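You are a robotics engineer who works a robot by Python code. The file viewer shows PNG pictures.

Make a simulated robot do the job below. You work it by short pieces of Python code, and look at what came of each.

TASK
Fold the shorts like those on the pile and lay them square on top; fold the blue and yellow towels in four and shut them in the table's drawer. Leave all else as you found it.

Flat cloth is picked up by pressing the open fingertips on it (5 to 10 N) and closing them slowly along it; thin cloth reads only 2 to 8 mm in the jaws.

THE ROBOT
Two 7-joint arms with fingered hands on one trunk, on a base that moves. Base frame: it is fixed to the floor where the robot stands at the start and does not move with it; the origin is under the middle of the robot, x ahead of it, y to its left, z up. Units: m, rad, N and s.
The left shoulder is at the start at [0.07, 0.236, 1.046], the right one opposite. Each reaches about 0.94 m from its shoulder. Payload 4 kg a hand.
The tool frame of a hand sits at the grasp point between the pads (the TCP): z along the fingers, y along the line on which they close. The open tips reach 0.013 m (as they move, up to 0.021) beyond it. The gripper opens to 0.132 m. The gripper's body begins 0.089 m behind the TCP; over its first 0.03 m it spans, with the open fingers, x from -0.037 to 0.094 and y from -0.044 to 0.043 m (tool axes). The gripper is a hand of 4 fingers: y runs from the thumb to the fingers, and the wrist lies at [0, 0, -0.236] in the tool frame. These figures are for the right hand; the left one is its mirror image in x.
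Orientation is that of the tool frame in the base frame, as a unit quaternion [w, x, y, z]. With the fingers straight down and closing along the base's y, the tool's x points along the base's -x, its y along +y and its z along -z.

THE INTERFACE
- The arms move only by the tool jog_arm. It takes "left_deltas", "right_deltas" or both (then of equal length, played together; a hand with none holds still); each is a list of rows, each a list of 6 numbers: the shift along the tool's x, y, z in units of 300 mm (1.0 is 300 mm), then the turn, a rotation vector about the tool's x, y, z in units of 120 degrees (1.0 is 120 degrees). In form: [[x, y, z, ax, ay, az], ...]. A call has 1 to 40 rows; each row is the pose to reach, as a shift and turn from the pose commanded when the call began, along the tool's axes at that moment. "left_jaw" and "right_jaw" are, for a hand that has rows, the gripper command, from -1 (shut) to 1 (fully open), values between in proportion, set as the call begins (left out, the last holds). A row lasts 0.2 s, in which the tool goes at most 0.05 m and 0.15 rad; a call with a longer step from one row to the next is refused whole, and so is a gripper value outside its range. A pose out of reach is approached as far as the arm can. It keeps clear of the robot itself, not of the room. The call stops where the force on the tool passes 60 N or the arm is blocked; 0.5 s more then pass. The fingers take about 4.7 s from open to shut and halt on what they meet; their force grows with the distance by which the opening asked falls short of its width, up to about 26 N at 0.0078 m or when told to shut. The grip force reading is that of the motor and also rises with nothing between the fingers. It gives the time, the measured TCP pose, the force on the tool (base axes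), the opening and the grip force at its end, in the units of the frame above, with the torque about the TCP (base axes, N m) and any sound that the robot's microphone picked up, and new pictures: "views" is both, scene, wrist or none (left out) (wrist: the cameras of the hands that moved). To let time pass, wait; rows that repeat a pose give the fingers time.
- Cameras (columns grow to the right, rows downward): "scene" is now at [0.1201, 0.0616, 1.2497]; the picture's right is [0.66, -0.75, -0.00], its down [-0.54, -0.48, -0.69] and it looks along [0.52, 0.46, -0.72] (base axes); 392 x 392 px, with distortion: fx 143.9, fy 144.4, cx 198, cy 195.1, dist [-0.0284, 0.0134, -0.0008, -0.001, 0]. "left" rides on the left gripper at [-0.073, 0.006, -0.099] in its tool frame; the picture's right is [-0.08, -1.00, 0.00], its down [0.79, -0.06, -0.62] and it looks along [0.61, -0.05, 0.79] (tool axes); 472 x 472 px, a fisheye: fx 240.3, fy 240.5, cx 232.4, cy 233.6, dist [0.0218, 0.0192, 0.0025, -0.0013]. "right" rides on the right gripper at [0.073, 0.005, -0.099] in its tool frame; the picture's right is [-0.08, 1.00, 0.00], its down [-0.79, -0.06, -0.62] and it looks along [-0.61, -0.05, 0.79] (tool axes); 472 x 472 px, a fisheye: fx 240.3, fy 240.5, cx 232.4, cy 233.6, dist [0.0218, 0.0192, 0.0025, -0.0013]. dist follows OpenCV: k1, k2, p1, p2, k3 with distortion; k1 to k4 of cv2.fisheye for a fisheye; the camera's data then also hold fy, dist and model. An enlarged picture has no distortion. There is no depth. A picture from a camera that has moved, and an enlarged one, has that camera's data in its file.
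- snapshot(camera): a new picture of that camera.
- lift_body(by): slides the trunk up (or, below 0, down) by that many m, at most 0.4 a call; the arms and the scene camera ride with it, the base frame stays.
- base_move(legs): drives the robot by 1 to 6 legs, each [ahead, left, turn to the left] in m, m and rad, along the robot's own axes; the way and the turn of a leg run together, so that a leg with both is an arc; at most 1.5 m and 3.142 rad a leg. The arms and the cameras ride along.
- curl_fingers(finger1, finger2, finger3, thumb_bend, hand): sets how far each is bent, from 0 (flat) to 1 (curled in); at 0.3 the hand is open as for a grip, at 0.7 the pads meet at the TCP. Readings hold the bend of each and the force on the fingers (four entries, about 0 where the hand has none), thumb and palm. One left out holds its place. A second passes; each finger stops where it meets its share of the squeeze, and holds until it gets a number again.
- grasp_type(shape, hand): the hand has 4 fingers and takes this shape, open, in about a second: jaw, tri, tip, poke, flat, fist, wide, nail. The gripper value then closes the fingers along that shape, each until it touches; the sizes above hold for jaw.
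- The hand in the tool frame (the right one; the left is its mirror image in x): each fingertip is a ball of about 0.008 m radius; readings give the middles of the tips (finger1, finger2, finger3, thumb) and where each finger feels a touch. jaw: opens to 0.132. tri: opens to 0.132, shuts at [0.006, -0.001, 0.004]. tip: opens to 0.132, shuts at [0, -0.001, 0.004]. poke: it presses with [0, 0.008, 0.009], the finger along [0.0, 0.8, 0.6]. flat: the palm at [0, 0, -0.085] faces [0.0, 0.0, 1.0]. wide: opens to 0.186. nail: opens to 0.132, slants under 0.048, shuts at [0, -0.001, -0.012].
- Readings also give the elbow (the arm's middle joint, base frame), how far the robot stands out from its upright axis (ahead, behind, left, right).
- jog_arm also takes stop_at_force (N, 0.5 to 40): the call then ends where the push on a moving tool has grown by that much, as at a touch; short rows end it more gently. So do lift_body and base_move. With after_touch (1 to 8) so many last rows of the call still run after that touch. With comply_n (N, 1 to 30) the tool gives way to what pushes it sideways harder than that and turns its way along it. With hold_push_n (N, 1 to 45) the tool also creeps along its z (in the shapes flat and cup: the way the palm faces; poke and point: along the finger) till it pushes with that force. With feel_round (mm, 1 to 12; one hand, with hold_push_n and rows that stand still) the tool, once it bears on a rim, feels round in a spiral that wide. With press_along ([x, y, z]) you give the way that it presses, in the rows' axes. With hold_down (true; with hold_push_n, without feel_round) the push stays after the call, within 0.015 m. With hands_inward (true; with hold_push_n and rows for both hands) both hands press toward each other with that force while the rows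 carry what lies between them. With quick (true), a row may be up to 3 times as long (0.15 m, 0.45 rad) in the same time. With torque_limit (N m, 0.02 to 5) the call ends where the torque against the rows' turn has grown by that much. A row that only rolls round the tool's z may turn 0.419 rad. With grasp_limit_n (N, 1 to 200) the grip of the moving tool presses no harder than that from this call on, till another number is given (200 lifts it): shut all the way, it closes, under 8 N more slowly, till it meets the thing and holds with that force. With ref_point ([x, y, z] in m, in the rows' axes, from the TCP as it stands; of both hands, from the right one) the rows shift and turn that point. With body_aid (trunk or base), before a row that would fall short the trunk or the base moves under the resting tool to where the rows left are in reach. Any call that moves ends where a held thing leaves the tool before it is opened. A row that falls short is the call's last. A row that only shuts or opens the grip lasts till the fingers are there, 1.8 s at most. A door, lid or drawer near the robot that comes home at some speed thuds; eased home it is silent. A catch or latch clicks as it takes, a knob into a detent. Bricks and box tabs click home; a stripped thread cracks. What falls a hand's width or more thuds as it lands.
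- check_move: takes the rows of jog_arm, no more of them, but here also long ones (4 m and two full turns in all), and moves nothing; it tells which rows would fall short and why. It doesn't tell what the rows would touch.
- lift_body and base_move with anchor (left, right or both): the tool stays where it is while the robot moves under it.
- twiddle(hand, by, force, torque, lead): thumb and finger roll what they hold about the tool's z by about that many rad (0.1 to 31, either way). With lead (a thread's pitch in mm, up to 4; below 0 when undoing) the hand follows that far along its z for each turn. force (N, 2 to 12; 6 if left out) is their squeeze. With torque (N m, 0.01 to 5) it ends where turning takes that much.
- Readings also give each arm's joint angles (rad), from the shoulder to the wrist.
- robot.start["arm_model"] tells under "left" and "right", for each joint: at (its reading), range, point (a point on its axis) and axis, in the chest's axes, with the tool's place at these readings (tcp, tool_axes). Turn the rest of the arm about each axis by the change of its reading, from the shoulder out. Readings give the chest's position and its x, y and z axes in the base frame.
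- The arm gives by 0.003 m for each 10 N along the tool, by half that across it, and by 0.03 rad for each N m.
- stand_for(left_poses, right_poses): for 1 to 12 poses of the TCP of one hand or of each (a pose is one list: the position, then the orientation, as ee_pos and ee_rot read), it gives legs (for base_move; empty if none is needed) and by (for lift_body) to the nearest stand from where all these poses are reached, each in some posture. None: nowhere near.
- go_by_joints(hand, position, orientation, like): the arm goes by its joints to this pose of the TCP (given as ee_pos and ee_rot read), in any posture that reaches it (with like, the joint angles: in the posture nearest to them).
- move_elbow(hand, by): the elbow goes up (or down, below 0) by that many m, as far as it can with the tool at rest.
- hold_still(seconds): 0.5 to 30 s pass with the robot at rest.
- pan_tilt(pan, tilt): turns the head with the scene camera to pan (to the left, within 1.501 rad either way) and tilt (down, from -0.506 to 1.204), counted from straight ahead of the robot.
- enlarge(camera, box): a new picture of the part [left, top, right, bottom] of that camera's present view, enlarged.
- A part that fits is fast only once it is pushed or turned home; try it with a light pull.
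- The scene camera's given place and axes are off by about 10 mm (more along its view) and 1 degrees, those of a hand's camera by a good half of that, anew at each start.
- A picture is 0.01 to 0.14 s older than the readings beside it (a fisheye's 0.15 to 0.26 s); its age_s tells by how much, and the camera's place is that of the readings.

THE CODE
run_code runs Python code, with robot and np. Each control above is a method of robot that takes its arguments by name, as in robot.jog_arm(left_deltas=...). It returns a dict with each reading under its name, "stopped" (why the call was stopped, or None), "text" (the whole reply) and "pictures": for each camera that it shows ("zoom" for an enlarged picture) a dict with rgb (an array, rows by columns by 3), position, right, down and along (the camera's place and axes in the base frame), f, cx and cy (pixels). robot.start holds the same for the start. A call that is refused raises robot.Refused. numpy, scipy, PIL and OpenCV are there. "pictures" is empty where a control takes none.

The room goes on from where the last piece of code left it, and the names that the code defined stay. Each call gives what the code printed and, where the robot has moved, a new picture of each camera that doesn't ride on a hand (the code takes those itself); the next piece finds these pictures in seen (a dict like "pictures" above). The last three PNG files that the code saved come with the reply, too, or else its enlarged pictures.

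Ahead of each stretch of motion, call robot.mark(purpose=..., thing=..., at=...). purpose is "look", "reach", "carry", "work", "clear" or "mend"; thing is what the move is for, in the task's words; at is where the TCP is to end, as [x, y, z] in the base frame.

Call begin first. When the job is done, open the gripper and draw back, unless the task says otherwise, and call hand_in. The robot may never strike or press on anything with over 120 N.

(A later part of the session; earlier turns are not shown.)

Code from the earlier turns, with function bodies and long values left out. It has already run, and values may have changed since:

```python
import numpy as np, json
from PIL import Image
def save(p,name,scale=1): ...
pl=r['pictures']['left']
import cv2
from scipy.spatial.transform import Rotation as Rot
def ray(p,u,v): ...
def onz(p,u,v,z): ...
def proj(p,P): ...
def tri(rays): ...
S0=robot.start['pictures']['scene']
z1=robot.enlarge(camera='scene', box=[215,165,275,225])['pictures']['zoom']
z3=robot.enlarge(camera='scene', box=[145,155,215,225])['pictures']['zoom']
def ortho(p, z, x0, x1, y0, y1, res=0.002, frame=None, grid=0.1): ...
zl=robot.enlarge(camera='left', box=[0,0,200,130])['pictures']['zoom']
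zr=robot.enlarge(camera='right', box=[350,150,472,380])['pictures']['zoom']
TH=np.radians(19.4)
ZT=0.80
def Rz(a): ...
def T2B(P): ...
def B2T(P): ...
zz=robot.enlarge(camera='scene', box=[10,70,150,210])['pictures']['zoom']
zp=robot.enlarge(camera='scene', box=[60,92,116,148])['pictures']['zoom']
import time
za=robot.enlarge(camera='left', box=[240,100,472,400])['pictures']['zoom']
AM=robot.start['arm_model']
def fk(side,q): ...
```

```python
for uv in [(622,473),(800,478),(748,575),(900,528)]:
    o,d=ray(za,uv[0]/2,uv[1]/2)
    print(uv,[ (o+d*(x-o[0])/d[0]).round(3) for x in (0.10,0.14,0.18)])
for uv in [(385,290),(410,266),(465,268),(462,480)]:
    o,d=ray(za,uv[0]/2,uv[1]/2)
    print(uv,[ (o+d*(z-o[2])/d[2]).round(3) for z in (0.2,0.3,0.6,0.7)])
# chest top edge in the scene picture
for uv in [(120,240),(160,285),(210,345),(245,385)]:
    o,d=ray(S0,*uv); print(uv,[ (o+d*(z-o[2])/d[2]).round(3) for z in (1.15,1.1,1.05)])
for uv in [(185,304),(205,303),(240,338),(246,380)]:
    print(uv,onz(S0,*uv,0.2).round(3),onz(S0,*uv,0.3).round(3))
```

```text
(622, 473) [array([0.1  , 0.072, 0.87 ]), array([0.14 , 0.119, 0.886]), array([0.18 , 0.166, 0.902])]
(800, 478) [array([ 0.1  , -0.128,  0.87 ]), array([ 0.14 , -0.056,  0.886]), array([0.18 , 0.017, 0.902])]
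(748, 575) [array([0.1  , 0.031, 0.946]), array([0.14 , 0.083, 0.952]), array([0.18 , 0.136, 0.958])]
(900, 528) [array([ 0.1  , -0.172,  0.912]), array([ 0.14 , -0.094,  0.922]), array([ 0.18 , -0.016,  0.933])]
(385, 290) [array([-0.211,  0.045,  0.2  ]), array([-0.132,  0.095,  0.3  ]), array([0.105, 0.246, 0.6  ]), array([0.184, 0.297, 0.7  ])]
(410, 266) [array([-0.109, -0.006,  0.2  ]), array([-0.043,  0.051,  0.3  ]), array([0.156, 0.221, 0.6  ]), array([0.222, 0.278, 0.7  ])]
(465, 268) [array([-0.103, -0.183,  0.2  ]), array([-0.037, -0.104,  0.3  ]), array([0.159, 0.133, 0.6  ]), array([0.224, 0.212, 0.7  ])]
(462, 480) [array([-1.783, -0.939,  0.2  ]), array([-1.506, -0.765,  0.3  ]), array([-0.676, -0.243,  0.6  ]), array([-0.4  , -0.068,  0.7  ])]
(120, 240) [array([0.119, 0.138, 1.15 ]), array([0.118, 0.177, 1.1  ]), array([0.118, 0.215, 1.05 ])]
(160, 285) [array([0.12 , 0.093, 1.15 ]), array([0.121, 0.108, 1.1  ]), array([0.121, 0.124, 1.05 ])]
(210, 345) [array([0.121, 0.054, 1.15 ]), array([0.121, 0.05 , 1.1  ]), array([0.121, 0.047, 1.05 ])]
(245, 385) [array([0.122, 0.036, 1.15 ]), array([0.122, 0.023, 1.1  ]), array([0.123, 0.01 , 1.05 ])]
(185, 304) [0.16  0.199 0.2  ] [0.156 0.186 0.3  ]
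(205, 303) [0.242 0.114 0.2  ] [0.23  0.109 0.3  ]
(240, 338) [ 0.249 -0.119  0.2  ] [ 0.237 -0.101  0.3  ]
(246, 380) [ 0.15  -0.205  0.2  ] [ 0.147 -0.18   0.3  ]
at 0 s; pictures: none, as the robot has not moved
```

```python
from scipy.optimize import least_squares
RNG=np.array(AM['left']['range'])
def fkJ(side,q):
    m=AM[side]; R=np.eye(3); t=np.zeros(3); pts=[]; axs=[]
    for i in range(7):
        a=np.array(m['axis'][i]);a=a/np.linalg.norm(a);p=np.array(m['point'][i])
        pts.append(R@p+t); axs.append(R@a)
        Ri=cv2.Rodrigues(a*(q[i]-m['at'][i]))[0]
        t=R@(p-Ri@p)+t; R=R@Ri
    P=R@np.array(m['tcp'])+t; pts=np.array(pts); axs=np.array(axs)
    J=np.vstack([np.cross(axs,P-pts).T,axs.T])
    return P,R@np.array(m['tool_axes']).T,pts,J
MID=RNG.mean(1); HALF=(RNG[:,1]-RNG[:,0])/2
def ik(side,P,R,q0,it=60,null=0.15):
    q=np.array(q0,float)
    for k in range(it):
        p,Rc,pts,J=fkJ(side,q)
        e=np.r_[P-p,0.3*cv2.Rodrigues(R@Rc.T)[0].ravel()]
        J=J.copy();J[3:]*=0.3
        Ji=J.T@np.linalg.inv(J@J.T+1e-4*np.eye(6))
        u=(q-MID)/HALF
        dq=Ji@e
        if k<it-10: dq+= (np.eye(7)-Ji@J)@(-null*u**5*2)
        dq*=min(1,0.25/max(abs(dq).max(),1e-9))
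        q=np.clip(q+dq,RNG[:,0]+0.02,RNG[:,1]-0.02)
    p,Rc,pts,J=fkJ(side,q)
    return q,np.linalg.norm(P-p),np.linalg.norm(cv2.Rodrigues(R@Rc.T)[0]),pts
def Rdown(yaw):
    # fingers down, tool y (thumb->fingers) pointing along angle yaw in the frame
    y=np.array([np.cos(yaw),np.sin(yaw),0]);z=np.array([0,0,-1.]);return np.stack([np.cross(y,z),y,z],1)
def RX(a): return Rot.from_rotvec([a,0,0]).as_matrix()
def RY(a): return Rot.from_rotvec([0,a,0]).as_matrix()
def toChest(P,R,st):
    bx,by,h,cz=st; M=Rz(h).T
    return M@(np.array(P)-[bx,by,cz]),M@R
def simpath(side,poses,stands,q0,verbose=True):
    q=q0; out=[]
    for (P,R),st in zip(poses,stands):
        Pc,Rc=toChest(P,R,st); q,ep,er,pts=ik(side,Pc,Rc,q)
        out.append((q,ep,er,pts))
        if verbose: print(side[0],np.round(Pc,2),q.round(2),'err %.3f %.2f'%(ep,er),'elbow',pts[3].round(2))
    return out
q0={s:np.array(AM[s]['at']) for s in ('left','right')}
def foldposes(X,r,yaw,ths,tilt=np.radians(40),Yc=0.855):
    return [(np.array([X,Yc+r*np.cos(t),0.815+0.7*r*np.sin(t)]),RX(tilt*t/np.pi)@Rdown(yaw)) for t in ths]
ths=np.radians([0,30,55,125,150,180])
for name,h,ys,far,near in [('mirror',40,(0.78,0.33),'right','left'),('A',-40,(1.27,0.80),'left','right')]:
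    print(name)
    st=[(0.44,ys[0],np.radians(h),1.22)]*3+[(0.44,ys[1],np.radians(h),1.22)]*3
    simpath(far,foldposes(1.15,0.195,np.pi/2,ths),st,q0[far])
    simpath(near,foldposes(0.745,0.305,np.pi/2,ths),st,q0[near])
```

```text
mirror
r [ 0.72 -0.25 -0.4 ] [ 1.55  0.06 -2.52  0.44 -1.01  0.81  1.33] err 0.000 0.00 elbow [ 0.42 -0.24 -0.04]
r [ 0.7  -0.27 -0.34] [ 1.67  0.41 -1.97  0.85 -1.25  0.35  1.18] err 0.000 0.00 elbow [ 0.4  -0.35  0.02]
r [ 0.66 -0.31 -0.29] [ 1.77  0.71 -1.91  1.22 -1.22  0.29  1.24] err 0.000 0.00 elbow [ 0.35 -0.44  0.04]
r [ 0.81 -0.14 -0.29] [ 1.62  0.14 -2.02  0.45 -0.91  0.61  1.28] err 0.000 0.00 elbow [ 0.42 -0.26  0.  ]
r [ 0.77 -0.18 -0.34] [ 1.43  0.5  -1.51  0.88 -0.97  0.19  1.1 ] err 0.000 0.00 elbow [ 0.38 -0.38 -0.04]
r [ 0.76 -0.2  -0.4 ] [ 1.19  0.61 -1.32  0.96 -0.83  0.14  0.95] err 0.000 0.00 elbow [ 0.35 -0.41 -0.11]
l [ 0.48  0.1  -0.4 ] [-1.13  2.55  0.9   1.91 -0.93  0.08 -2.35] err 0.128 0.30 elbow [0.35 0.41 0.11]
l [ 0.45  0.06 -0.3 ] [-1.13  2.55  1.2   2.04 -1.27  0.13 -2.15] err 0.102 0.30 elbow [0.35 0.41 0.12]
l [ 0.39 -0.   -0.23] [-1.05  2.55  1.34  2.15 -1.33  0.28 -1.82] err 0.135 0.52 elbow [0.34 0.4  0.14]
l [ 0.46  0.07 -0.23] [-1.08  2.55  1.25  2.1  -1.45  0.12 -1.9 ] err 0.111 0.56 elbow [0.34 0.4  0.13]
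l [ 0.4  0.  -0.3] [-1.13  2.55  1.23  2.19 -1.45  0.06 -1.44] err 0.195 0.94 elbow [0.35 0.4  0.12]
l [ 0.38 -0.03 -0.4 ] [-1.13  2.55  1.09  2.21 -1.45 -0.1  -1.01] err 0.302 1.32 elbow [0.35 0.41 0.11]
A
l [ 0.69  0.29 -0.4 ] [-1.13  2.55  0.54  1.12 -0.71  0.59 -1.51] err 0.166 0.34 elbow [0.35 0.42 0.1 ]
l [ 0.7   0.27 -0.34] [-1.13  2.55  0.53  1.01 -0.9   0.74 -1.55] err 0.187 0.44 elbow [0.35 0.42 0.1 ]
l [ 0.74  0.22 -0.29] [-1.13  2.55  0.38  0.95 -0.84  0.95 -1.41] err 0.269 0.65 elbow [0.35 0.42 0.1 ]
l [ 0.58  0.41 -0.29] [-1.13  2.55  0.57  1.08 -1.44  0.58 -1.95] err 0.093 0.29 elbow [0.35 0.42 0.1 ]
l [ 0.62  0.37 -0.34] [-1.13  2.55  0.34  1.02 -1.21  0.82 -1.75] err 0.183 0.59 elbow [0.35 0.42 0.1 ]
l [ 0.63  0.35 -0.4 ] [-1.13  2.55  0.15  0.99 -0.93  0.96 -1.48] err 0.249 0.81 elbow [0.34 0.43 0.09]
r [ 0.3   0.11 -0.4 ] [ 1.67 -0.23 -1.94  1.85 -1.17 -0.01  1.36] err 0.000 0.00 elbow [ 0.4  -0.13  0.02]
r [ 0.33  0.08 -0.3 ] [ 1.93  0.02 -1.84  2.03 -1.06  0.24  1.33] err 0.000 0.00 elbow [ 0.4  -0.21  0.11]
r [ 0.39  0.01 -0.23] [ 2.03  0.32 -1.83  2.03 -1.08  0.44  1.08] err 0.000 0.00 elbow [ 0.38 -0.32  0.14]
r [ 0.31  0.1  -0.23] [ 1.82  0.26 -1.67  2.06 -0.96  0.39  1.24] err 0.000 0.00 elbow [ 0.4  -0.3   0.08]
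r [ 0.37  0.04 -0.3 ] [ 1.62  0.48 -1.72  1.96 -1.01  0.4   0.86] err 0.000 0.00 elbow [ 0.39 -0.37  0.01]
r [ 0.39  0.   -0.4 ] [ 1.34  0.53 -1.72  1.7  -1.01  0.4   0.49] err 0.000 0.00 elbow [ 0.38 -0.38 -0.08]
at 0 s; pictures: none, as the robot has not moved
```

```python
qr=np.array([1.6,0.4,-1.9,1.5,-1.1,0.4,1.3])
print(fk('right',qr)[0],fk('right',qr)[1].round(2))
ql=qr*[1,1,-1,1,-1,1,-1]
print(fk('left',ql)[0],fk('left',ql)[1].round(2))
for name,h,ys,far,near in [('mirror',40,(0.78,0.33),'right','left'),('A',-40,(1.27,0.80),'left','right')]:
  for yaw in (np.pi/2,-np.pi/2):
    print(name,yaw)
    st=[(0.44,ys[0],np.radians(h),1.22)]*3+[(0.44,ys[1],np.radians(h),1.22)]*3
    qq={'right':qr.copy(),'left':ql.copy()}
    if yaw>0: qq['left'][6]=1.7
    else: qq['right'][6]=-1.7
    simpath(far,foldposes(1.15,0.195,yaw,ths),st,qq[far])
    simpath(near,foldposes(0.745,0.305,yaw,ths),st,qq[near])
```

```text
[ 0.50395604 -0.04643117 -0.38375395] [[-0.95  0.19 -0.24]
 [ 0.12  0.95  0.28]
 [ 0.28  0.24 -0.93]]
[ 0.23947302  0.67071346 -0.39107924] [[-0.75 -0.55 -0.36]
 [-0.59  0.81  0.  ]
 [ 0.29  0.22 -0.93]]
mirror 1.5707963267948966
r [ 0.72 -0.25 -0.4 ] [ 1.55  0.06 -2.52  0.44 -1.01  0.81  1.33] err 0.000 0.00 elbow [ 0.42 -0.24 -0.04]
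r [ 0.7  -0.27 -0.34] [ 1.67  0.41 -1.97  0.85 -1.25  0.35  1.18] err 0.000 0.00 elbow [ 0.4  -0.35  0.02]
r [ 0.66 -0.31 -0.29] [ 1.77  0.71 -1.91  1.22 -1.22  0.29  1.24] err 0.000 0.00 elbow [ 0.35 -0.44  0.04]
r [ 0.81 -0.14 -0.29] [ 1.62  0.14 -2.02  0.45 -0.91  0.61  1.28] err 0.000 0.00 elbow [ 0.42 -0.26  0.  ]
r [ 0.77 -0.18 -0.34] [ 1.43  0.5  -1.51  0.88 -0.97  0.19  1.1 ] err 0.000 0.00 elbow [ 0.38 -0.38 -0.04]
r [ 0.76 -0.2  -0.4 ] [ 1.19  0.61 -1.32  0.96 -0.83  0.14  0.95] err 0.000 0.00 elbow [ 0.35 -0.41 -0.11]
l [ 0.48  0.1  -0.4 ] [ 2.44 -0.38  2.55  2.08  0.35  0.54  2.98] err 0.354 0.99 elbow [0.3  0.12 0.23]
l [ 0.45  0.06 -0.3 ] [ 2.68 -0.38  2.55  2.45  0.49  0.16  2.98] err 0.302 0.83 elbow [0.24 0.12 0.28]
l [ 0.39 -0.   -0.23] [ 2.95 -0.38  2.55  2.49  0.48  0.13  2.98] err 0.372 0.81 elbow [0.16 0.12 0.32]
l [ 0.46  0.07 -0.23] [ 2.91 -0.38  2.55  2.49  0.26  0.06  2.98] err 0.363 0.70 elbow [0.17 0.12 0.31]
l [ 0.4  0.  -0.3] [ 2.91 -0.38  2.55  2.49  0.08 -0.02  2.98] err 0.507 0.70 elbow [0.17 0.12 0.31]
l [ 0.38 -0.03 -0.4 ] [ 2.57 -0.38  2.55  2.49 -0.05 -0.12  2.98] err 0.581 0.94 elbow [0.27 0.12 0.26]
mirror -1.5707963267948966
r [ 0.72 -0.25 -0.4 ] [ 1.55  0.07 -2.53  0.46 -1.    0.81 -1.79] err 0.000 0.00 elbow [ 0.42 -0.24 -0.03]
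r [ 0.7  -0.27 -0.34] [ 1.69  0.41 -2.03  0.87 -1.21  0.39 -1.92] err 0.000 0.00 elbow [ 0.4  -0.35  0.02]
r [ 0.66 -0.31 -0.29] [ 1.79  0.71 -1.95  1.22 -1.2   0.31 -1.88] err 0.000 0.00 elbow [ 0.35 -0.44  0.05]
r [ 0.81 -0.14 -0.29] [ 1.64  0.15 -2.05  0.49 -0.88  0.63 -1.81] err 0.000 0.00 elbow [ 0.42 -0.26  0.01]
r [ 0.77 -0.18 -0.34] [ 1.49  0.51 -1.68  0.92 -0.88  0.27 -1.94] err 0.000 0.00 elbow [ 0.39 -0.38 -0.03]
r [ 0.76 -0.2  -0.4 ] [ 1.31  0.63 -1.61  1.01 -0.67  0.25 -2.01] err 0.000 0.00 elbow [ 0.36 -0.42 -0.08]
l [ 0.48  0.1  -0.4 ] [ 2.16 -0.38  2.55  2.06  0.66  0.08  1.46] err 0.220 0.52 elbow [0.36 0.12 0.16]
l [ 0.45  0.06 -0.3 ] [ 2.56 -0.38  2.55  2.33  0.71  0.13  1.55] err 0.239 0.80 elbow [0.27 0.12 0.26]
l [ 0.39 -0.   -0.23] [ 2.95 -0.38  2.55  2.49  0.89  0.2   1.68] err 0.256 1.08 elbow [0.16 0.12 0.32]
l [ 0.46  0.07 -0.23] [ 2.84 -0.38  2.55  2.49  0.55  0.11  1.78] err 0.269 1.22 elbow [0.19 0.12 0.3 ]
l [ 0.4  0.  -0.3] [ 2.91 -0.38  2.55  2.49  0.2  -0.27  1.83] err 0.504 1.35 elbow [0.17 0.12 0.31]
l [ 0.38 -0.03 -0.4 ] [ 2.43 -0.38  2.55  2.49  0.48 -0.03  2.64] err 0.403 1.99 elbow [0.3  0.12 0.23]
A 1.5707963267948966
l [ 0.69  0.29 -0.4 ] [ 1.54 -0.14  2.    0.65  1.27  0.32  0.14] err 0.000 0.00 elbow [ 0.42  0.21 -0.03]
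l [ 0.7   0.27 -0.34] [ 1.68 -0.05  2.5   0.53  1.12  0.95  0.07] err 0.000 0.00 elbow [0.42 0.24 0.01]
l [ 0.74  0.22 -0.29] [ 1.72 -0.08  2.55  0.38  0.39  1.48 -0.45] err 0.150 0.42 elbow [0.42 0.22 0.02]
l [ 0.58  0.41 -0.29] [ 1.79 -0.26  2.07  1.14  1.12  0.85 -0.26] err 0.000 0.00 elbow [0.41 0.17 0.06]
l [ 0.62  0.37 -0.34] [ 1.67 -0.12  2.34  0.73  1.07  1.19 -0.04] err 0.000 0.00 elbow [0.42 0.21 0.01]
l [ 0.63  0.35 -0.4 ] [ 1.45 -0.08  2.55  0.43  0.34  1.51 -0.52] err 0.020 0.05 elbow [ 0.41  0.22 -0.07]
r [ 0.3   0.11 -0.4 ] [ 1.67 -0.23 -1.94  1.85 -1.17 -0.01  1.36] err 0.000 0.00 elbow [ 0.4  -0.13  0.02]
r [ 0.33  0.08 -0.3 ] [ 1.93  0.02 -1.84  2.03 -1.06  0.24  1.33] err 0.000 0.00 elbow [ 0.4  -0.21  0.11]
r [ 0.39  0.01 -0.23] [ 2.03  0.32 -1.83  2.03 -1.08  0.44  1.08] err 0.000 0.00 elbow [ 0.38 -0.32  0.14]
r [ 0.31  0.1  -0.23] [ 1.82  0.26 -1.67  2.06 -0.96  0.39  1.24] err 0.000 0.00 elbow [ 0.4  -0.3   0.08]
r [ 0.37  0.04 -0.3 ] [ 1.62  0.48 -1.72  1.96 -1.01  0.4   0.86] err 0.000 0.00 elbow [ 0.39 -0.37  0.01]
r [ 0.39  0.   -0.4 ] [ 1.34  0.53 -1.72  1.7  -1.01  0.4   0.49] err 0.000 0.00 elbow [ 0.38 -0.38 -0.08]
A -1.5707963267948966
l [ 0.69  0.29 -0.4 ] [ 1.34 -0.1   1.    0.3   1.45 -0.59 -2.55] err 0.011 0.04 elbow [ 0.41  0.23 -0.07]
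l [ 0.7   0.27 -0.34] [ 1.25 -0.05 -0.28  0.3   1.24 -1.75 -1.99] err 0.000 0.00 elbow [ 0.41  0.21 -0.08]
l [ 0.74  0.22 -0.29] [ 1.32 -0.04 -0.16  0.32 -0.03 -1.79 -0.78] err 0.000 0.00 elbow [ 0.41  0.22 -0.06]
l [ 0.58  0.41 -0.29] [ 0.79  0.36 -0.21  1.33 -0.02 -1.99 -1.02] err 0.090 0.38 elbow [ 0.32  0.35 -0.21]
l [ 0.62  0.37 -0.34] [ 0.89  0.26 -0.38  1.01  0.01 -1.99 -0.92] err 0.056 0.24 elbow [ 0.35  0.31 -0.19]
l [ 0.63  0.35 -0.4 ] [ 1.02  0.12 -0.5   0.5  -0.   -1.97 -0.82] err 0.000 0.00 elbow [ 0.38  0.26 -0.16]
r [ 0.3   0.11 -0.4 ] [ 1.68 -0.23 -1.95  1.85 -1.15 -0.   -1.77] err 0.000 0.00 elbow [ 0.4  -0.13  0.02]
r [ 0.33  0.08 -0.3 ] [ 1.94  0.01 -1.86  2.03 -1.04  0.24 -1.81] err 0.000 0.00 elbow [ 0.4  -0.21  0.12]
r [ 0.39  0.01 -0.23] [ 2.05  0.32 -1.86  2.04 -1.05  0.45 -2.05] err 0.000 0.00 elbow [ 0.37 -0.32  0.15]
r [ 0.31  0.1  -0.23] [ 1.85  0.26 -1.7   2.06 -0.93  0.4  -1.89] err 0.000 0.00 elbow [ 0.4  -0.3   0.09]
r [ 0.37  0.04 -0.3 ] [ 1.68  0.47 -1.8   1.96 -0.93  0.42 -2.26] err 0.000 0.00 elbow [ 0.39 -0.37  0.03]
r [ 0.39  0.   -0.4 ] [ 1.49  0.5  -1.94  1.73 -0.81  0.47 -2.56] err 0.000 0.00 elbow [ 0.39 -0.38 -0.04]
at 0 s; pictures: none, as the robot has not moved
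```

```python
for s in ('left','right'):
    print(s,fkJ(s,np.zeros(7))[3][3:].T.round(2).tolist())
    print(fk(s,qr)[0].round(3),fk(s,qr)[1].round(2).tolist())
ql=qr.copy()
for name,h,ys,far,near in [('mirror',40,(0.78,0.33),'right','left'),('A',-40,(1.27,0.80),'left','right')]:
  for yaw in (np.pi/2,):
    print(name,yaw)
    st=[(0.44,ys[0],np.radians(h),1.22)]*3+[(0.44,ys[1],np.radians(h),1.22)]*3
    qq={'right':qr.copy(),'left':ql.copy()}
    if yaw>0: qq['left'][6]=-1.7
    simpath(far,foldposes(1.15,0.195,yaw,ths),st,qq[far])
    simpath(near,foldposes(0.745,0.305,yaw,ths),st,qq[near])
```

```text
left [[0.0, -1.0, -0.0], [1.0, -0.0, 0.0], [-0.0, -0.0, 1.0], [0.0, -1.0, -0.0], [1.0, -0.0, 0.0], [-0.0, -1.0, -0.0], [-0.0, -0.0, 1.0]]
[ 0.504  0.045 -0.384] [[0.95, 0.19, -0.24], [0.12, -0.95, -0.28], [-0.28, 0.24, -0.93]]
right [[0.0, -1.0, -0.0], [-1.0, -0.0, -0.0], [0.0, 0.0, -1.0], [0.0, -1.0, -0.0], [-1.0, -0.0, -0.0], [0.0, -1.0, -0.0], [0.0, 0.0, -1.0]]
[ 0.504 -0.046 -0.384] [[-0.95, 0.19, -0.24], [0.12, 0.95, 0.28], [0.28, 0.24, -0.93]]
mirror 1.5707963267948966
r [ 0.72 -0.25 -0.4 ] [ 1.55  0.06 -2.52  0.44 -1.01  0.81  1.33] err 0.000 0.00 elbow [ 0.42 -0.24 -0.04]
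r [ 0.7  -0.27 -0.34] [ 1.67  0.41 -1.97  0.85 -1.25  0.35  1.18] err 0.000 0.00 elbow [ 0.4  -0.35  0.02]
r [ 0.66 -0.31 -0.29] [ 1.77  0.71 -1.91  1.22 -1.22  0.29  1.24] err 0.000 0.00 elbow [ 0.35 -0.44  0.04]
r [ 0.81 -0.14 -0.29] [ 1.62  0.14 -2.02  0.45 -0.91  0.61  1.28] err 0.000 0.00 elbow [ 0.42 -0.26  0.  ]
r [ 0.77 -0.18 -0.34] [ 1.43  0.5  -1.51  0.88 -0.97  0.19  1.1 ] err 0.000 0.00 elbow [ 0.38 -0.38 -0.04]
r [ 0.76 -0.2  -0.4 ] [ 1.19  0.61 -1.32  0.96 -0.83  0.14  0.95] err 0.000 0.00 elbow [ 0.35 -0.41 -0.11]
l [ 0.48  0.1  -0.4 ] [ 1.71  0.38 -2.06  1.81 -1.12  0.03 -2.43] err 0.000 0.00 elbow [0.4  0.34 0.03]
l [ 0.45  0.06 -0.3 ] [ 2.03  0.23 -2.06  2.   -1.15  0.2  -2.14] err 0.000 0.00 elbow [0.38 0.29 0.14]
l [ 0.39 -0.   -0.23] [ 2.26 -0.01 -1.95  2.05 -1.14  0.4  -1.85] err 0.000 0.00 elbow [0.34 0.2  0.21]
l [ 0.46  0.07 -0.23] [ 2.31 -0.05 -2.12  2.04 -1.23  0.28 -1.95] err 0.000 0.00 elbow [0.34 0.19 0.22]
l [ 0.4  0.  -0.3] [ 2.15 -0.38 -2.07  1.94 -1.32  0.24 -1.69] err 0.002 0.01 elbow [0.34 0.08 0.16]
l [ 0.38 -0.03 -0.4 ] [ 1.71 -0.38 -2.2   1.65 -1.45  0.03 -1.62] err 0.057 0.26 elbow [0.38 0.08 0.03]
A 1.5707963267948966
l [ 0.69  0.29 -0.4 ] [ 1.56  0.31 -2.08  0.69 -1.23  0.38 -2.  ] err 0.000 0.00 elbow [ 0.41  0.32 -0.02]
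l [ 0.7   0.27 -0.34] [ 1.67  0.03 -2.55  0.48 -1.17  0.95 -1.89] err 0.045 0.11 elbow [0.42 0.23 0.01]
l [ 0.74  0.22 -0.29] [ 1.87 -0.12 -2.55  0.58 -0.62  1.42 -1.37] err 0.254 0.62 elbow [0.4  0.17 0.08]
l [ 0.58  0.41 -0.29] [ 1.87  0.3  -2.55  0.97 -1.45  0.59 -2.04] err 0.024 0.07 elbow [0.4  0.32 0.08]
l [ 0.62  0.37 -0.34] [ 1.74 -0.05 -2.55  0.66 -1.45  1.1  -2.13] err 0.209 0.52 elbow [0.41 0.2  0.03]
l [ 0.63  0.35 -0.4 ] [ 1.81 -0.21 -2.55  0.86 -1.1   1.34 -1.83] err 0.361 0.83 elbow [0.4  0.15 0.05]
r [ 0.3   0.11 -0.4 ] [ 1.67 -0.23 -1.94  1.85 -1.17 -0.01  1.36] err 0.000 0.00 elbow [ 0.4  -0.13  0.02]
r [ 0.33  0.08 -0.3 ] [ 1.93  0.02 -1.84  2.03 -1.06  0.24  1.33] err 0.000 0.00 elbow [ 0.4  -0.21  0.11]
r [ 0.39  0.01 -0.23] [ 2.03  0.32 -1.83  2.03 -1.08  0.44  1.08] err 0.000 0.00 elbow [ 0.38 -0.32  0.14]
r [ 0.31  0.1  -0.23] [ 1.82  0.26 -1.67  2.06 -0.96  0.39  1.24] err 0.000 0.00 elbow [ 0.4  -0.3   0.08]
r [ 0.37  0.04 -0.3 ] [ 1.62  0.48 -1.72  1.96 -1.01  0.4   0.86] err 0.000 0.00 elbow [ 0.39 -0.37  0.01]
r [ 0.39  0.   -0.4 ] [ 1.34  0.53 -1.72  1.7  -1.01  0.4   0.49] err 0.000 0.00 elbow [ 0.38 -0.38 -0.08]
at 0 s; pictures: none, as the robot has not moved
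```

```python
def segd(a,b,c,d,n=8):
    A=a+(b-a)*np.linspace(0,1,n)[:,None];B=c+(d-c)*np.linspace(0,1,n)[:,None]
    return np.linalg.norm(A[:,None]-B[None],axis=2).min()
def chain(pts,P): return [pts[1],pts[3],pts[4],pts[5],P]
def armdist(c1,c2): return min(segd(c1[i],c1[i+1],c2[j],c2[j+1]) for i in range(4) for j in range(4))
def margin(q): 
    m=np.minimum(q-RNG[:,0],RNG[:,1]-q); m[3]=min(q[3]-0.35,RNG[3,1]-q[3]); return m.min()
def evalstand(st,posesL,posesR,qL,qR):
    a=simpath('left',posesL,[st]*len(posesL),qL,False); b=simpath('right',posesR,[st]*len(posesR),qR,False)
    err=max(max(o[1]+0.2*o[2] for o in a),max(o[1]+0.2*o[2] for o in b))
    mg=min(min(margin(o[0]) for o in a),min(margin(o[0]) for o in b))
    dd=min(armdist(chain(x[3],toChest(*pa,st)[0]),chain(y[3],toChest(*pb,st)[0])) for x,y,pa,pb in zip(a,b,posesL,posesR))
    return err,mg,dd
qL=np.array([1.7,0.4,-2,1.8,-1.1,0,-2.0]);qR=np.array([1.55,0.2,-2.2,0.6,-1,0.6,1.3])
t0=time.time()
for ths,ys in [(np.radians([0,60]),(0.68,0.76,0.84)),(np.radians([120,180]),(0.2,0.28,0.36))]:
    res=[]
    pL=foldposes(0.745,0.305,np.pi/2,ths,tilt=np.radians(35));pR=foldposes(1.15,0.195,np.pi/2,ths,tilt=np.radians(35))
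    for bx in (0.40,0.45):
        for by in ys:
            for h in (30,40,50,60):
                for cz in (1.15,1.25):
                    e=evalstand((bx,by,np.radians(h),cz),pL,pR,qL,qR)
                    if e[0]<0.004: res.append((round(e[1],2),round(e[2],2),bx,by,h,cz))
    res.sort(reverse=True); print(*res[:12],sep='\n'); print(time.time()-t0)
print('leg',B2T([0.612,0.185,0]))
```

```text
(np.float64(0.21), np.float64(0.28), 0.45, 0.76, 50, 1.25)
(np.float64(0.21), np.float64(0.25), 0.45, 0.84, 40, 1.25)
(np.float64(0.19), np.float64(0.29), 0.45, 0.84, 30, 1.15)
(np.float64(0.15), np.float64(0.27), 0.45, 0.84, 40, 1.15)
(np.float64(0.14), np.float64(0.26), 0.4, 0.84, 40, 1.15)
(np.float64(0.11), np.float64(0.3), 0.45, 0.76, 50, 1.15)
(np.float64(0.09), np.float64(0.31), 0.45, 0.68, 60, 1.25)
(np.float64(0.08), np.float64(0.32), 0.45, 0.68, 60, 1.15)
(np.float64(0.08), np.float64(0.24), 0.45, 0.76, 60, 1.25)
(np.float64(0.07), np.float64(0.21), 0.45, 0.84, 50, 1.25)
(np.float64(0.04), np.float64(0.33), 0.45, 0.76, 40, 1.15)
(np.float64(0.04), np.float64(0.28), 0.4, 0.76, 50, 1.15)
1.9894130229949951

3.991313934326172
leg [ 0.63870208 -0.02878642  0.        ]
at 0 s; pictures: none, as the robot has not moved
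```

```python
ths=np.radians([120,180]);res=[]
for tilt in (20,35):
  pL=foldposes(0.745,0.305,np.pi/2,ths,tilt=np.radians(tilt));pR=foldposes(1.15,0.195,np.pi/2,ths,tilt=np.radians(tilt))
  for bx in (0.40,0.45,0.5):
    for by in (0.2,0.26,0.32,0.38,0.44):
        for h in (10,20,30,40,50):
            for cz in (1.15,1.25,1.32):
                e=evalstand((bx,by,np.radians(h),cz),pL,pR,qL,qR)
                res.append((round(float(e[0]),3),-round(float(e[1]),2),round(float(e[2]),2),bx,by,h,cz,tilt))
res.sort(); print(*res[:25],sep='\n')
```

```text
(0.0, -0.06, 0.22, 0.5, 0.32, 50, 1.15, 20)
(0.0, -0.06, 0.26, 0.5, 0.32, 50, 1.32, 20)
(0.0, -0.03, 0.24, 0.5, 0.32, 50, 1.25, 20)
(0.0, -0.02, 0.2, 0.5, 0.38, 40, 1.15, 20)
(0.0, -0.02, 0.24, 0.5, 0.38, 40, 1.32, 20)
(0.007, -0.02, 0.22, 0.5, 0.38, 40, 1.25, 20)
(0.009, -0.02, 0.22, 0.45, 0.32, 50, 1.25, 20)
(0.01, -0.02, 0.22, 0.5, 0.44, 30, 1.32, 20)
(0.012, -0.02, 0.18, 0.5, 0.44, 30, 1.15, 20)
(0.012, -0.02, 0.2, 0.45, 0.38, 40, 1.25, 20)
(0.014, -0.02, 0.19, 0.45, 0.38, 40, 1.15, 20)
(0.016, -0.02, 0.17, 0.45, 0.44, 30, 1.15, 20)
(0.017, -0.02, 0.19, 0.5, 0.44, 20, 1.15, 20)
(0.018, -0.02, 0.18, 0.45, 0.44, 30, 1.25, 20)
(0.018, -0.02, 0.21, 0.5, 0.44, 30, 1.25, 20)
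(0.018, -0.02, 0.23, 0.5, 0.26, 50, 1.15, 35)
(0.018, 0.01, 0.21, 0.5, 0.32, 30, 1.15, 35)
(0.019, -0.02, 0.19, 0.5, 0.38, 20, 1.15, 35)
(0.021, -0.02, 0.22, 0.5, 0.38, 30, 1.25, 20)
(0.027, -0.02, 0.21, 0.5, 0.32, 40, 1.15, 35)
(0.027, -0.02, 0.22, 0.5, 0.38, 30, 1.15, 20)
(0.027, 0.04, 0.21, 0.45, 0.38, 40, 1.32, 20)
(0.029, 0.06, 0.23, 0.45, 0.32, 50, 1.32, 20)
(0.034, -0.02, 0.19, 0.5, 0.44, 20, 1.25, 20)
(0.035, -0.02, 0.2, 0.45, 0.32, 50, 1.15, 20)
at 0 s; pictures: none, as the robot has not moved
```

```python
def foldplan(N0,F0,Yc,S1,f0,f1,hN,hF,tilt):
    N0=np.array(N0);F0=np.array(F0)
    d=N0-F0; t=(Yc-F0[1])/d[1]; piv=F0+t*d
    A=2*np.arctan2(N0[1]-Yc,piv[0]-N0[0])
    def rot(P,a): return piv+Rz(a)[:2,:2]@(np.array(P)-piv)
    a=(f1-f0)*A
    b=rot(S1[:2],a); S2=(b[0],b[1],S1[2]+a,S1[3])
    out={}
    for nm,P,h in (('left',N0,hN),('right',F0,hF)):
        L=[]
        for f,z,tl in ((0,0,0),(f0,h,tilt*.5),(f1,h,tilt*.5),(1,0.01,tilt)):
            p=rot(P,f*A); 
            yaw=np.pi/2-A/2+f*A
            L.append((np.array([p[0],p[1],0.815+z]),Rz(yaw-np.pi/2)@RX(tl)@Rdown(np.pi/2)))
        out[nm]=L
    return out,S2,A,piv
res=[]
for bx in (0.40,0.43,0.46):
  for by in (0.78,0.82,0.86,0.90):
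    for h in (25,32,39):
      for cz in (1.15,1.25):
        for f0,f1 in ((0.15,0.85),(0.2,0.8)):
          S1=(bx,by,np.radians(h),cz)
          o,S2,A,piv=foldplan((0.745,1.16),(1.15,1.05),0.855,S1,f0,f1,0.16,0.11,np.radians(20))
          if np.hypot(S2[0]-0.64,S2[1]+0.03)<0.36 or S2[0]>0.53: continue
          e1=evalstand(S1,o['left'][:2],o['right'][:2],qL,qR); e2=evalstand(S2,o['left'][2:],o['right'][2:],qL,qR)
          res.append((round(float(max(e1[0],e2[0])),3),-round(float(min(e1[1],e2[1])),2),round(float(min(e1[2],e2[2])),2),bx,by,h,cz,f0,np.round([S2[0],S2[1],np.degrees(S2[2])],2).tolist(),round(float(e1[1]),2),round(float(e2[1]),2)))
res.sort(); print(*res[:20],sep='\n')
```

```text
(0.01, -0.02, 0.2, 0.43, 0.86, 32, 1.15, 0.15, [0.53, 0.34, 53.27], 0.19, 0.02)
(0.015, -0.02, 0.19, 0.43, 0.9, 25, 1.15, 0.15, [0.51, 0.38, 46.27], 0.1, 0.02)
(0.019, -0.02, 0.24, 0.43, 0.86, 32, 1.25, 0.15, [0.53, 0.34, 53.27], 0.07, 0.02)
(0.042, -0.02, 0.18, 0.46, 0.86, 25, 1.15, 0.2, [0.53, 0.42, 43.23], 0.13, 0.02)
(0.043, -0.02, 0.2, 0.43, 0.78, 39, 1.15, 0.2, [0.53, 0.33, 57.23], 0.02, 0.02)
(0.046, -0.02, 0.19, 0.43, 0.86, 39, 1.15, 0.15, [0.53, 0.34, 60.27], 0.15, 0.02)
(0.048, -0.02, 0.22, 0.46, 0.86, 25, 1.25, 0.2, [0.53, 0.42, 43.23], 0.02, 0.02)
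(0.05, -0.02, 0.22, 0.43, 0.9, 25, 1.25, 0.15, [0.51, 0.38, 46.27], 0.02, 0.02)
(0.053, -0.02, 0.19, 0.43, 0.9, 32, 1.15, 0.15, [0.51, 0.38, 53.27], 0.16, 0.02)
(0.053, -0.02, 0.21, 0.4, 0.86, 39, 1.15, 0.15, [0.5, 0.33, 60.27], 0.16, 0.02)
(0.053, -0.02, 0.24, 0.43, 0.86, 39, 1.25, 0.15, [0.53, 0.34, 60.27], 0.2, 0.02)
(0.056, -0.02, 0.2, 0.4, 0.9, 32, 1.15, 0.15, [0.48, 0.36, 53.27], 0.15, 0.02)
(0.06, -0.02, 0.25, 0.4, 0.86, 39, 1.25, 0.15, [0.5, 0.33, 60.27], 0.06, 0.02)
(0.061, -0.02, 0.24, 0.43, 0.9, 32, 1.25, 0.15, [0.51, 0.38, 53.27], 0.16, 0.02)
(0.064, -0.02, 0.24, 0.4, 0.9, 32, 1.25, 0.15, [0.48, 0.36, 53.27], 0.02, 0.02)
(0.073, -0.02, 0.19, 0.43, 0.82, 39, 1.15, 0.2, [0.51, 0.37, 57.23], 0.17, 0.02)
(0.076, -0.02, 0.19, 0.43, 0.82, 32, 1.15, 0.2, [0.51, 0.37, 50.23], 0.02, 0.02)
(0.08, -0.02, 0.18, 0.46, 0.86, 32, 1.15, 0.2, [0.53, 0.42, 50.23], 0.17, 0.02)
(0.08, -0.02, 0.19, 0.43, 0.86, 32, 1.15, 0.2, [0.5, 0.41, 50.23], 0.19, 0.02)
(0.08, -0.02, 0.21, 0.4, 0.82, 39, 1.15, 0.2, [0.48, 0.36, 57.23], 0.02, 0.02)
at 0 s; pictures: none, as the robot has not moved
```

```python
res=[]
for nx in (0.745,0.765):
 for tl in (0,15):
  pL=[(np.array([nx-0.015,0.65,0.97]),RX(np.radians(tl/2))@Rdown(np.pi/2+0.2)),(np.array([nx,0.555,0.825]),RX(np.radians(tl))@Rdown(np.pi/2+0.2))]
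  pR=[(np.array([1.13,0.73,0.92]),RY(-0.1)@RX(np.radians(20))@Rdown(np.pi/2+0.2)),(np.array([1.14,0.665,0.825]),RY(-0.1)@RX(np.radians(35))@Rdown(np.pi/2+0.2))]
  for bx in (0.45,0.49):
    for by in (0.28,0.32,0.36,0.40):
        for h in (35,42,49,56):
            for cz in (1.15,1.22,1.29,1.36):
                e=evalstand((bx,by,np.radians(h),cz),pL,pR,qL,qR)
                if e[0]<0.002: res.append((-round(float(e[1]),2),round(float(e[2]),2),bx,by,h,cz,nx,tl))
res.sort()
for nx in (0.745,0.765):
  for tl in (0,15):
    print(*[r for r in res if r[-2:]==(nx,tl)][:6],sep='\n');print()
```

```text
(-0.34, 0.33, 0.45, 0.36, 42, 1.22, 0.745, 0)
(-0.34, 0.35, 0.49, 0.32, 49, 1.22, 0.745, 0)
(-0.34, 0.36, 0.49, 0.28, 49, 1.36, 0.745, 0)
(-0.33, 0.32, 0.45, 0.32, 42, 1.22, 0.745, 0)
(-0.33, 0.34, 0.45, 0.32, 49, 1.22, 0.745, 0)
(-0.33, 0.36, 0.49, 0.28, 49, 1.22, 0.745, 0)

(-0.26, 0.28, 0.49, 0.32, 42, 1.15, 0.745, 15)
(-0.26, 0.29, 0.49, 0.28, 49, 1.15, 0.745, 15)
(-0.26, 0.31, 0.49, 0.28, 42, 1.22, 0.745, 15)
(-0.25, 0.31, 0.49, 0.28, 42, 1.15, 0.745, 15)
(-0.24, 0.3, 0.49, 0.28, 49, 1.22, 0.745, 15)
(-0.23, 0.26, 0.45, 0.36, 35, 1.15, 0.745, 15)

(-0.34, 0.32, 0.45, 0.36, 42, 1.22, 0.765, 0)
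(-0.34, 0.33, 0.49, 0.36, 42, 1.22, 0.765, 0)
(-0.34, 0.34, 0.49, 0.28, 49, 1.36, 0.765, 0)
(-0.34, 0.34, 0.49, 0.32, 49, 1.22, 0.765, 0)
(-0.33, 0.31, 0.45, 0.32, 42, 1.22, 0.765, 0)
(-0.33, 0.31, 0.45, 0.4, 35, 1.22, 0.765, 0)

(-0.26, 0.3, 0.49, 0.28, 42, 1.15, 0.765, 15)
(-0.25, 0.28, 0.49, 0.32, 42, 1.15, 0.765, 15)
(-0.25, 0.29, 0.49, 0.32, 35, 1.15, 0.765, 15)
(-0.25, 0.29, 0.49, 0.32, 35, 1.22, 0.765, 15)
(-0.25, 0.3, 0.49, 0.28, 42, 1.22, 0.765, 15)
(-0.24, 0.27, 0.49, 0.36, 35, 1.15, 0.765, 15)
at 0 s; pictures: none, as the robot has not moved
```

```python
def foldplan(N0,F0,Yc,S1,f0,f1,hN,hF,tN,tF,oF=0.15):
    N0=np.array(N0);F0=np.array(F0)
    d=N0-F0; t=(Yc-F0[1])/d[1]; piv=F0+t*d
    A=2*np.arctan2(N0[1]-Yc,piv[0]-N0[0])
    def rot(P,a): return piv+Rz(a)[:2,:2]@(np.array(P)-piv)
    a=(f1-f0)*A
    b=rot(S1[:2],a); S2=(b[0],b[1],S1[2]+a,S1[3])
    out={}
    for nm,P,h,tilt,o in (('left',N0,hN,tN,0),('right',F0,hF,tF,oF)):
        L=[]
        for f,z,k in ((0,0,0),(f0,h,.5),(f1,h,.5),(1,0.01,1)):
            p=rot(P,f*A); 
            L.append((np.array([p[0],p[1],0.815+z]),Rz(-A/2+f*A)@RY(-o*min(1,2*k))@RX(tilt*k)@Rdown(np.pi/2)))
        out[nm]=L
    return out,S2,A,piv
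res=[]
for bx in (0.40,0.42,0.44):
  for by in (0.80,0.83,0.86,0.89):
    for h in (20,25,30,35):
      for cz in (1.15,1.22):
        for f0,f1 in ((0.15,0.85),(0.2,0.8),(0.12,0.76)):
          S1=(bx,by,np.radians(h),cz)
          o,S2,A,piv=foldplan((0.75,1.16),(1.14,1.05),0.855,S1,f0,f1,0.16,0.11,np.radians(8),np.radians(30))
          if np.hypot(S2[0]-0.64,S2[1]+0.03)<0.37 or S2[0]>0.515: continue
          e1=evalstand(S1,o['left'][:2],o['right'][:2],qL,qR); e2=evalstand(S2,o['left'][2:],o['right'][2:],qL,qR)
          res.append((round(float(max(e1[0],e2[0])),3),-round(float(min(e1[1],e2[1])),2),round(float(min(e1[2],e2[2])),2),bx,by,h,cz,f0,np.round([S2[0],S2[1],np.degrees(S2[2])],2).tolist(),round(float(e1[1]),2),round(float(e2[1]),2)))
res.sort(); print(*res[:15],sep='\n')
```

```text
(0.0, -0.15, 0.24, 0.42, 0.89, 30, 1.15, 0.15, [0.51, 0.36, 52.05], 0.17, 0.15)
(0.0, -0.15, 0.25, 0.4, 0.86, 35, 1.15, 0.15, [0.5, 0.32, 57.05], 0.16, 0.15)
(0.0, -0.12, 0.22, 0.44, 0.89, 25, 1.15, 0.12, [0.51, 0.41, 45.16], 0.21, 0.12)
(0.0, -0.12, 0.26, 0.42, 0.89, 30, 1.22, 0.15, [0.51, 0.36, 52.05], 0.13, 0.12)
(0.0, -0.1, 0.23, 0.42, 0.86, 30, 1.15, 0.12, [0.5, 0.37, 50.16], 0.1, 0.13)
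(0.0, -0.08, 0.21, 0.42, 0.83, 35, 1.15, 0.2, [0.5, 0.37, 53.9], 0.16, 0.08)
(0.0, -0.08, 0.22, 0.4, 0.89, 35, 1.15, 0.15, [0.49, 0.35, 57.05], 0.15, 0.08)
(0.0, -0.08, 0.22, 0.42, 0.89, 35, 1.15, 0.15, [0.51, 0.36, 57.05], 0.16, 0.08)
(0.0, -0.08, 0.23, 0.44, 0.89, 25, 1.22, 0.12, [0.51, 0.41, 45.16], 0.13, 0.08)
(0.0, -0.08, 0.25, 0.4, 0.89, 30, 1.15, 0.15, [0.49, 0.35, 52.05], 0.08, 0.15)
(0.0, -0.08, 0.27, 0.4, 0.86, 35, 1.22, 0.15, [0.5, 0.32, 57.05], 0.08, 0.13)
(0.0, -0.07, 0.2, 0.44, 0.86, 30, 1.15, 0.2, [0.51, 0.41, 48.9], 0.18, 0.07)
(0.0, -0.07, 0.21, 0.42, 0.86, 30, 1.15, 0.2, [0.49, 0.4, 48.9], 0.1, 0.07)
(0.0, -0.07, 0.21, 0.42, 0.86, 35, 1.15, 0.12, [0.5, 0.37, 55.16], 0.16, 0.07)
(0.0, -0.06, 0.2, 0.42, 0.89, 30, 1.15, 0.12, [0.49, 0.4, 50.16], 0.17, 0.06)
at 0 s; pictures: none, as the robot has not moved
```

```python
ST={'r':robot.start}
def upd(r):
    ST['r']=r
    if r.get('stopped'): print('STOPPED:',r['stopped'])
    return r
def q2R(q): return Rot.from_quat([q[1],q[2],q[3],q[0]]).as_matrix()
def R2q(R):
    x,y,z,w=Rot.from_matrix(R).as_quat(); return [float(w),float(x),float(y),float(z)]
def tpose(side,r=None):
    r=r or ST['r']; return B2T(r[side+'_ee_pos']), Rz(-TH)@q2R(r[side+'_ee_rot'])
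def stand(r=None):
    r=r or ST['r']; x,y,h=r['robot x, y, heading']; p=B2T([x,y,0]); return (p[0],p[1],h-TH,r['chest position'][2])
def leg_to(S,frm=None):
    s=frm or stand(); d=Rz(-s[2])[:2,:2]@(np.array(S[:2])-s[:2]); a=S[2]-s[2]
    if abs(a)<1e-6: return [float(d[0]),float(d[1]),0.]
    V=np.array([[np.sin(a),-(1-np.cos(a))],[1-np.cos(a),np.sin(a)]])/a
    v=np.linalg.solve(V,d); return [float(v[0]),float(v[1]),float(a)]
def mark(purpose,thing,atT): robot.mark(purpose=purpose,thing=thing,at=[float(v) for v in T2B(atT)])
def show(r=None,sides=('left','right')):
    r=r or ST['r']; s=stand(r)
    print('t %.1f stand %.3f %.3f %.1f cz %.3f'%(r['time'],s[0],s[1],np.degrees(s[2]),s[3]))
    for sd in sides:
        P,R=tpose(sd,r)
        print(' ',sd,P.round(4),'y',R[:,1].round(2),'z',R[:,2].round(2),'F',B2T(r[sd+'_force']).round(1),'open',r[sd+'_opening'],'grip',r[sd+'_grasp_force'],'ff',r[sd+'_finger forces'],'q',np.round(r[sd+'_joint angles'],2))
mark('reach','shorts',[1.14,1.05,0.95])
upd(robot.lift_body(by=0.13))
upd(robot.pan_tilt(pan=-0.30,tilt=0.85))
lg=leg_to((0.15,0.50,np.radians(30)));print(lg)
r=upd(robot.base_move(legs=[lg])); show()
S1p=r['pictures']['scene']
```

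```text
[0.1986618550374326, 0.500148267064813, 0.8611926504851988]
t 7.1 stand 0.147 0.502 29.6 cz 1.178
  left [0.2303 1.0496 1.0281] y [-0.5   0.87 -0.01] z [ 0.   -0.01 -1.  ] F [ 0.3 -0.4  0.5] open 0.1319 grip 0.0 ff [0.1, 0.0, 0.0, 0.0, 0.0, 0.0] q [ 0.16  2.4  -0.19  2.26 -1.    0.63 -2.42]
  right [0.576  0.8142 1.0019] y [-0.49  0.87 -0.  ] z [ 0.  0. -1.] F [ 0.1 -0.3  0.1] open 0.1319 grip 0.0 ff [0.0, 0.1, 0.1, 0.0, 0.0, 0.1] q [ 2.17 -0.07 -2.01  1.4  -1.2   0.66  1.47]
at 7 s; pictures: scene
```

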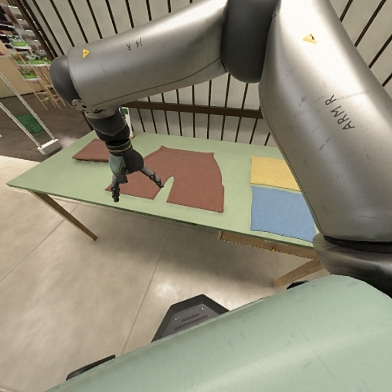

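```python
def zoom_at(cam,p,PT,half):
    uv=proj(p,T2B(PT)); W=p['rgb'].shape[0]
    u=min(max(uv[0],half),W-half);v=min(max(uv[1],half),W-half)
    return robot.enlarge(camera=cam,box=[int(u-half),int(v-half),int(u+half),int(v+half)])['pictures']['zoom']
def mosaic(cam,p,z,x0,x1,y0,y1,res=0.001,grid=0.05,half=45,step=0.17):
    # sharp plan view from several enlargements
    xs=np.arange(x1,x0,-res); ys=np.arange(y1,y0,-res)
    X,Y=np.meshgrid(xs,ys,indexing='ij'); P=T2B(np.stack([X,Y,np.full_like(X,z)],-1))
    uv=proj(p,P).astype(np.float32)
    im=cv2.remap(p['rgb'],uv[...,0],uv[...,1],cv2.INTER_CUBIC); W=p['rgb'].shape[0]
    ok=(uv[...,0]>=0)&(uv[...,0]<W)&(uv[...,1]>=0)&(uv[...,1]<W)
    best=np.full(X.shape,9.)
    u0,u1=uv[...,0][ok].min(),uv[...,0][ok].max(); v0,v1=uv[...,1][ok].min(),uv[...,1][ok].max()
    nu=int(np.ceil((u1-u0)/(1.7*half))); nv=int(np.ceil((v1-v0)/(1.7*half)))
    for u in np.linspace(u0,u1,2*nu+1)[1::2]:
        for v in np.linspace(v0,v1,2*nv+1)[1::2]:
            if not (ok&(abs(uv[...,0]-u)<half*.85)&(abs(uv[...,1]-v)<half*.85)).any(): continue
            uu=min(max(u,half),W-half);vv=min(max(v,half),W-half)
            zp=robot.enlarge(camera=cam,box=[int(uu-half),int(vv-half),int(uu+half),int(vv+half)])['pictures']['zoom']
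            w=proj(zp,P).astype(np.float32); H=zp['rgb'].shape[0]
            d=np.maximum(abs(w[...,0]-H/2),abs(w[...,1]-H/2))/(H/2-2)
            m=(d<1)&(d<best); best[m]=d[m]
            t=cv2.remap(zp['rgb'],w[...,0],w[...,1],cv2.INTER_CUBIC).astype(float)
            im[m]=t[m]
    return gridify(im,x0,x1,y0,y1,res,grid)
def gridify(im,x0,x1,y0,y1,res,grid):
    im=np.ascontiguousarray(im); ST['raw']=(im.copy(),x1,y1,res)
    if not grid: return im
    ov=im.copy(); tx=[]
    for gx in np.arange(np.ceil(x0/grid)*grid,x1,grid):
        r=int(round((x1-gx)/res)); cv2.line(ov,(0,r),(im.shape[1],r),(0,0,255),1); tx.append(('%.2f'%gx,(2,r-2)))
    for gy in np.arange(np.ceil(y0/grid)*grid,y1,grid):
        c=int(round((y1-gy)/res)); cv2.line(ov,(c,0),(c,im.shape[0]),(0,0,255),1); tx.append(('%.2f'%gy,(c+2,12)))
    im=cv2.addWeighted(im,0.78,ov,0.22,0)
    for t,xy in tx: cv2.putText(im,t,xy,0,0.38,(255,255,255),1,cv2.LINE_AA)
    return im
Image.fromarray(mosaic('scene',S1p,ZT,0.55,1.45,0.0,1.8,res=0.0015,grid=0.1)).save('a.png')
```

```text
at 7 s; pictures: a.png
```

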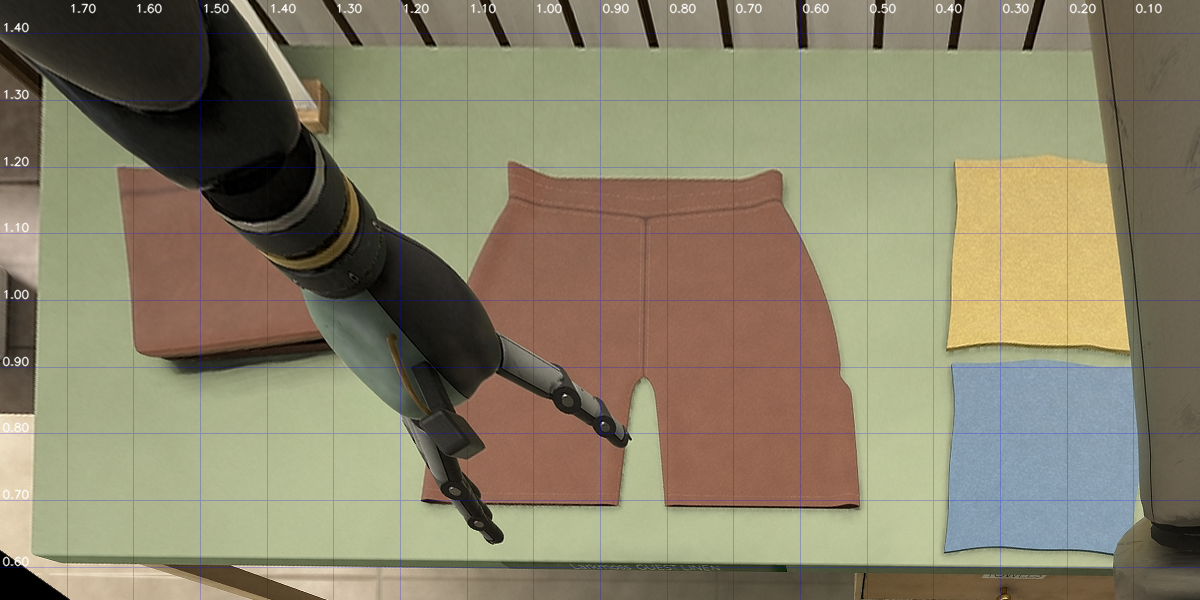

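```python
mark('reach','shorts',[1.14,1.03,0.95])
lg=leg_to((0.415,0.86,np.radians(30)));print(lg)
r=upd(robot.base_move(legs=[lg])); show()
S2p=r['pictures']['scene']
Image.fromarray(mosaic('scene',S2p,ZT,0.55,1.45,0.3,1.8,res=0.0013,grid=0.1)).save('a.png')
```

```text
[0.4105160274416281, 0.17794784061329139, 0.007192650485198793]
t 10.6 stand 0.418 0.864 30.0 cz 1.178
  left [0.4966 1.4114 1.0273] y [-0.5   0.86 -0.01] z [ 0.   -0.01 -1.  ] F [-0.1 -0.3  0.2] open 0.1319 grip 0.1 ff [0.0, 0.0, 0.0, 0.0, 0.0, 0.0] q [ 0.16  2.4  -0.19  2.26 -1.    0.63 -2.42]
  right [0.8431 1.177  1.0019] y [-0.5   0.87 -0.  ] z [ 0. -0. -1.] F [-0.  -0.3  0.2] open 0.1319 grip 0.1 ff [0.0, 0.1, 0.1, 0.0, 0.0, 0.0] q [ 2.17 -0.07 -2.01  1.4  -1.2   0.66  1.46]
at 11 s; pictures: scene, a.png
```

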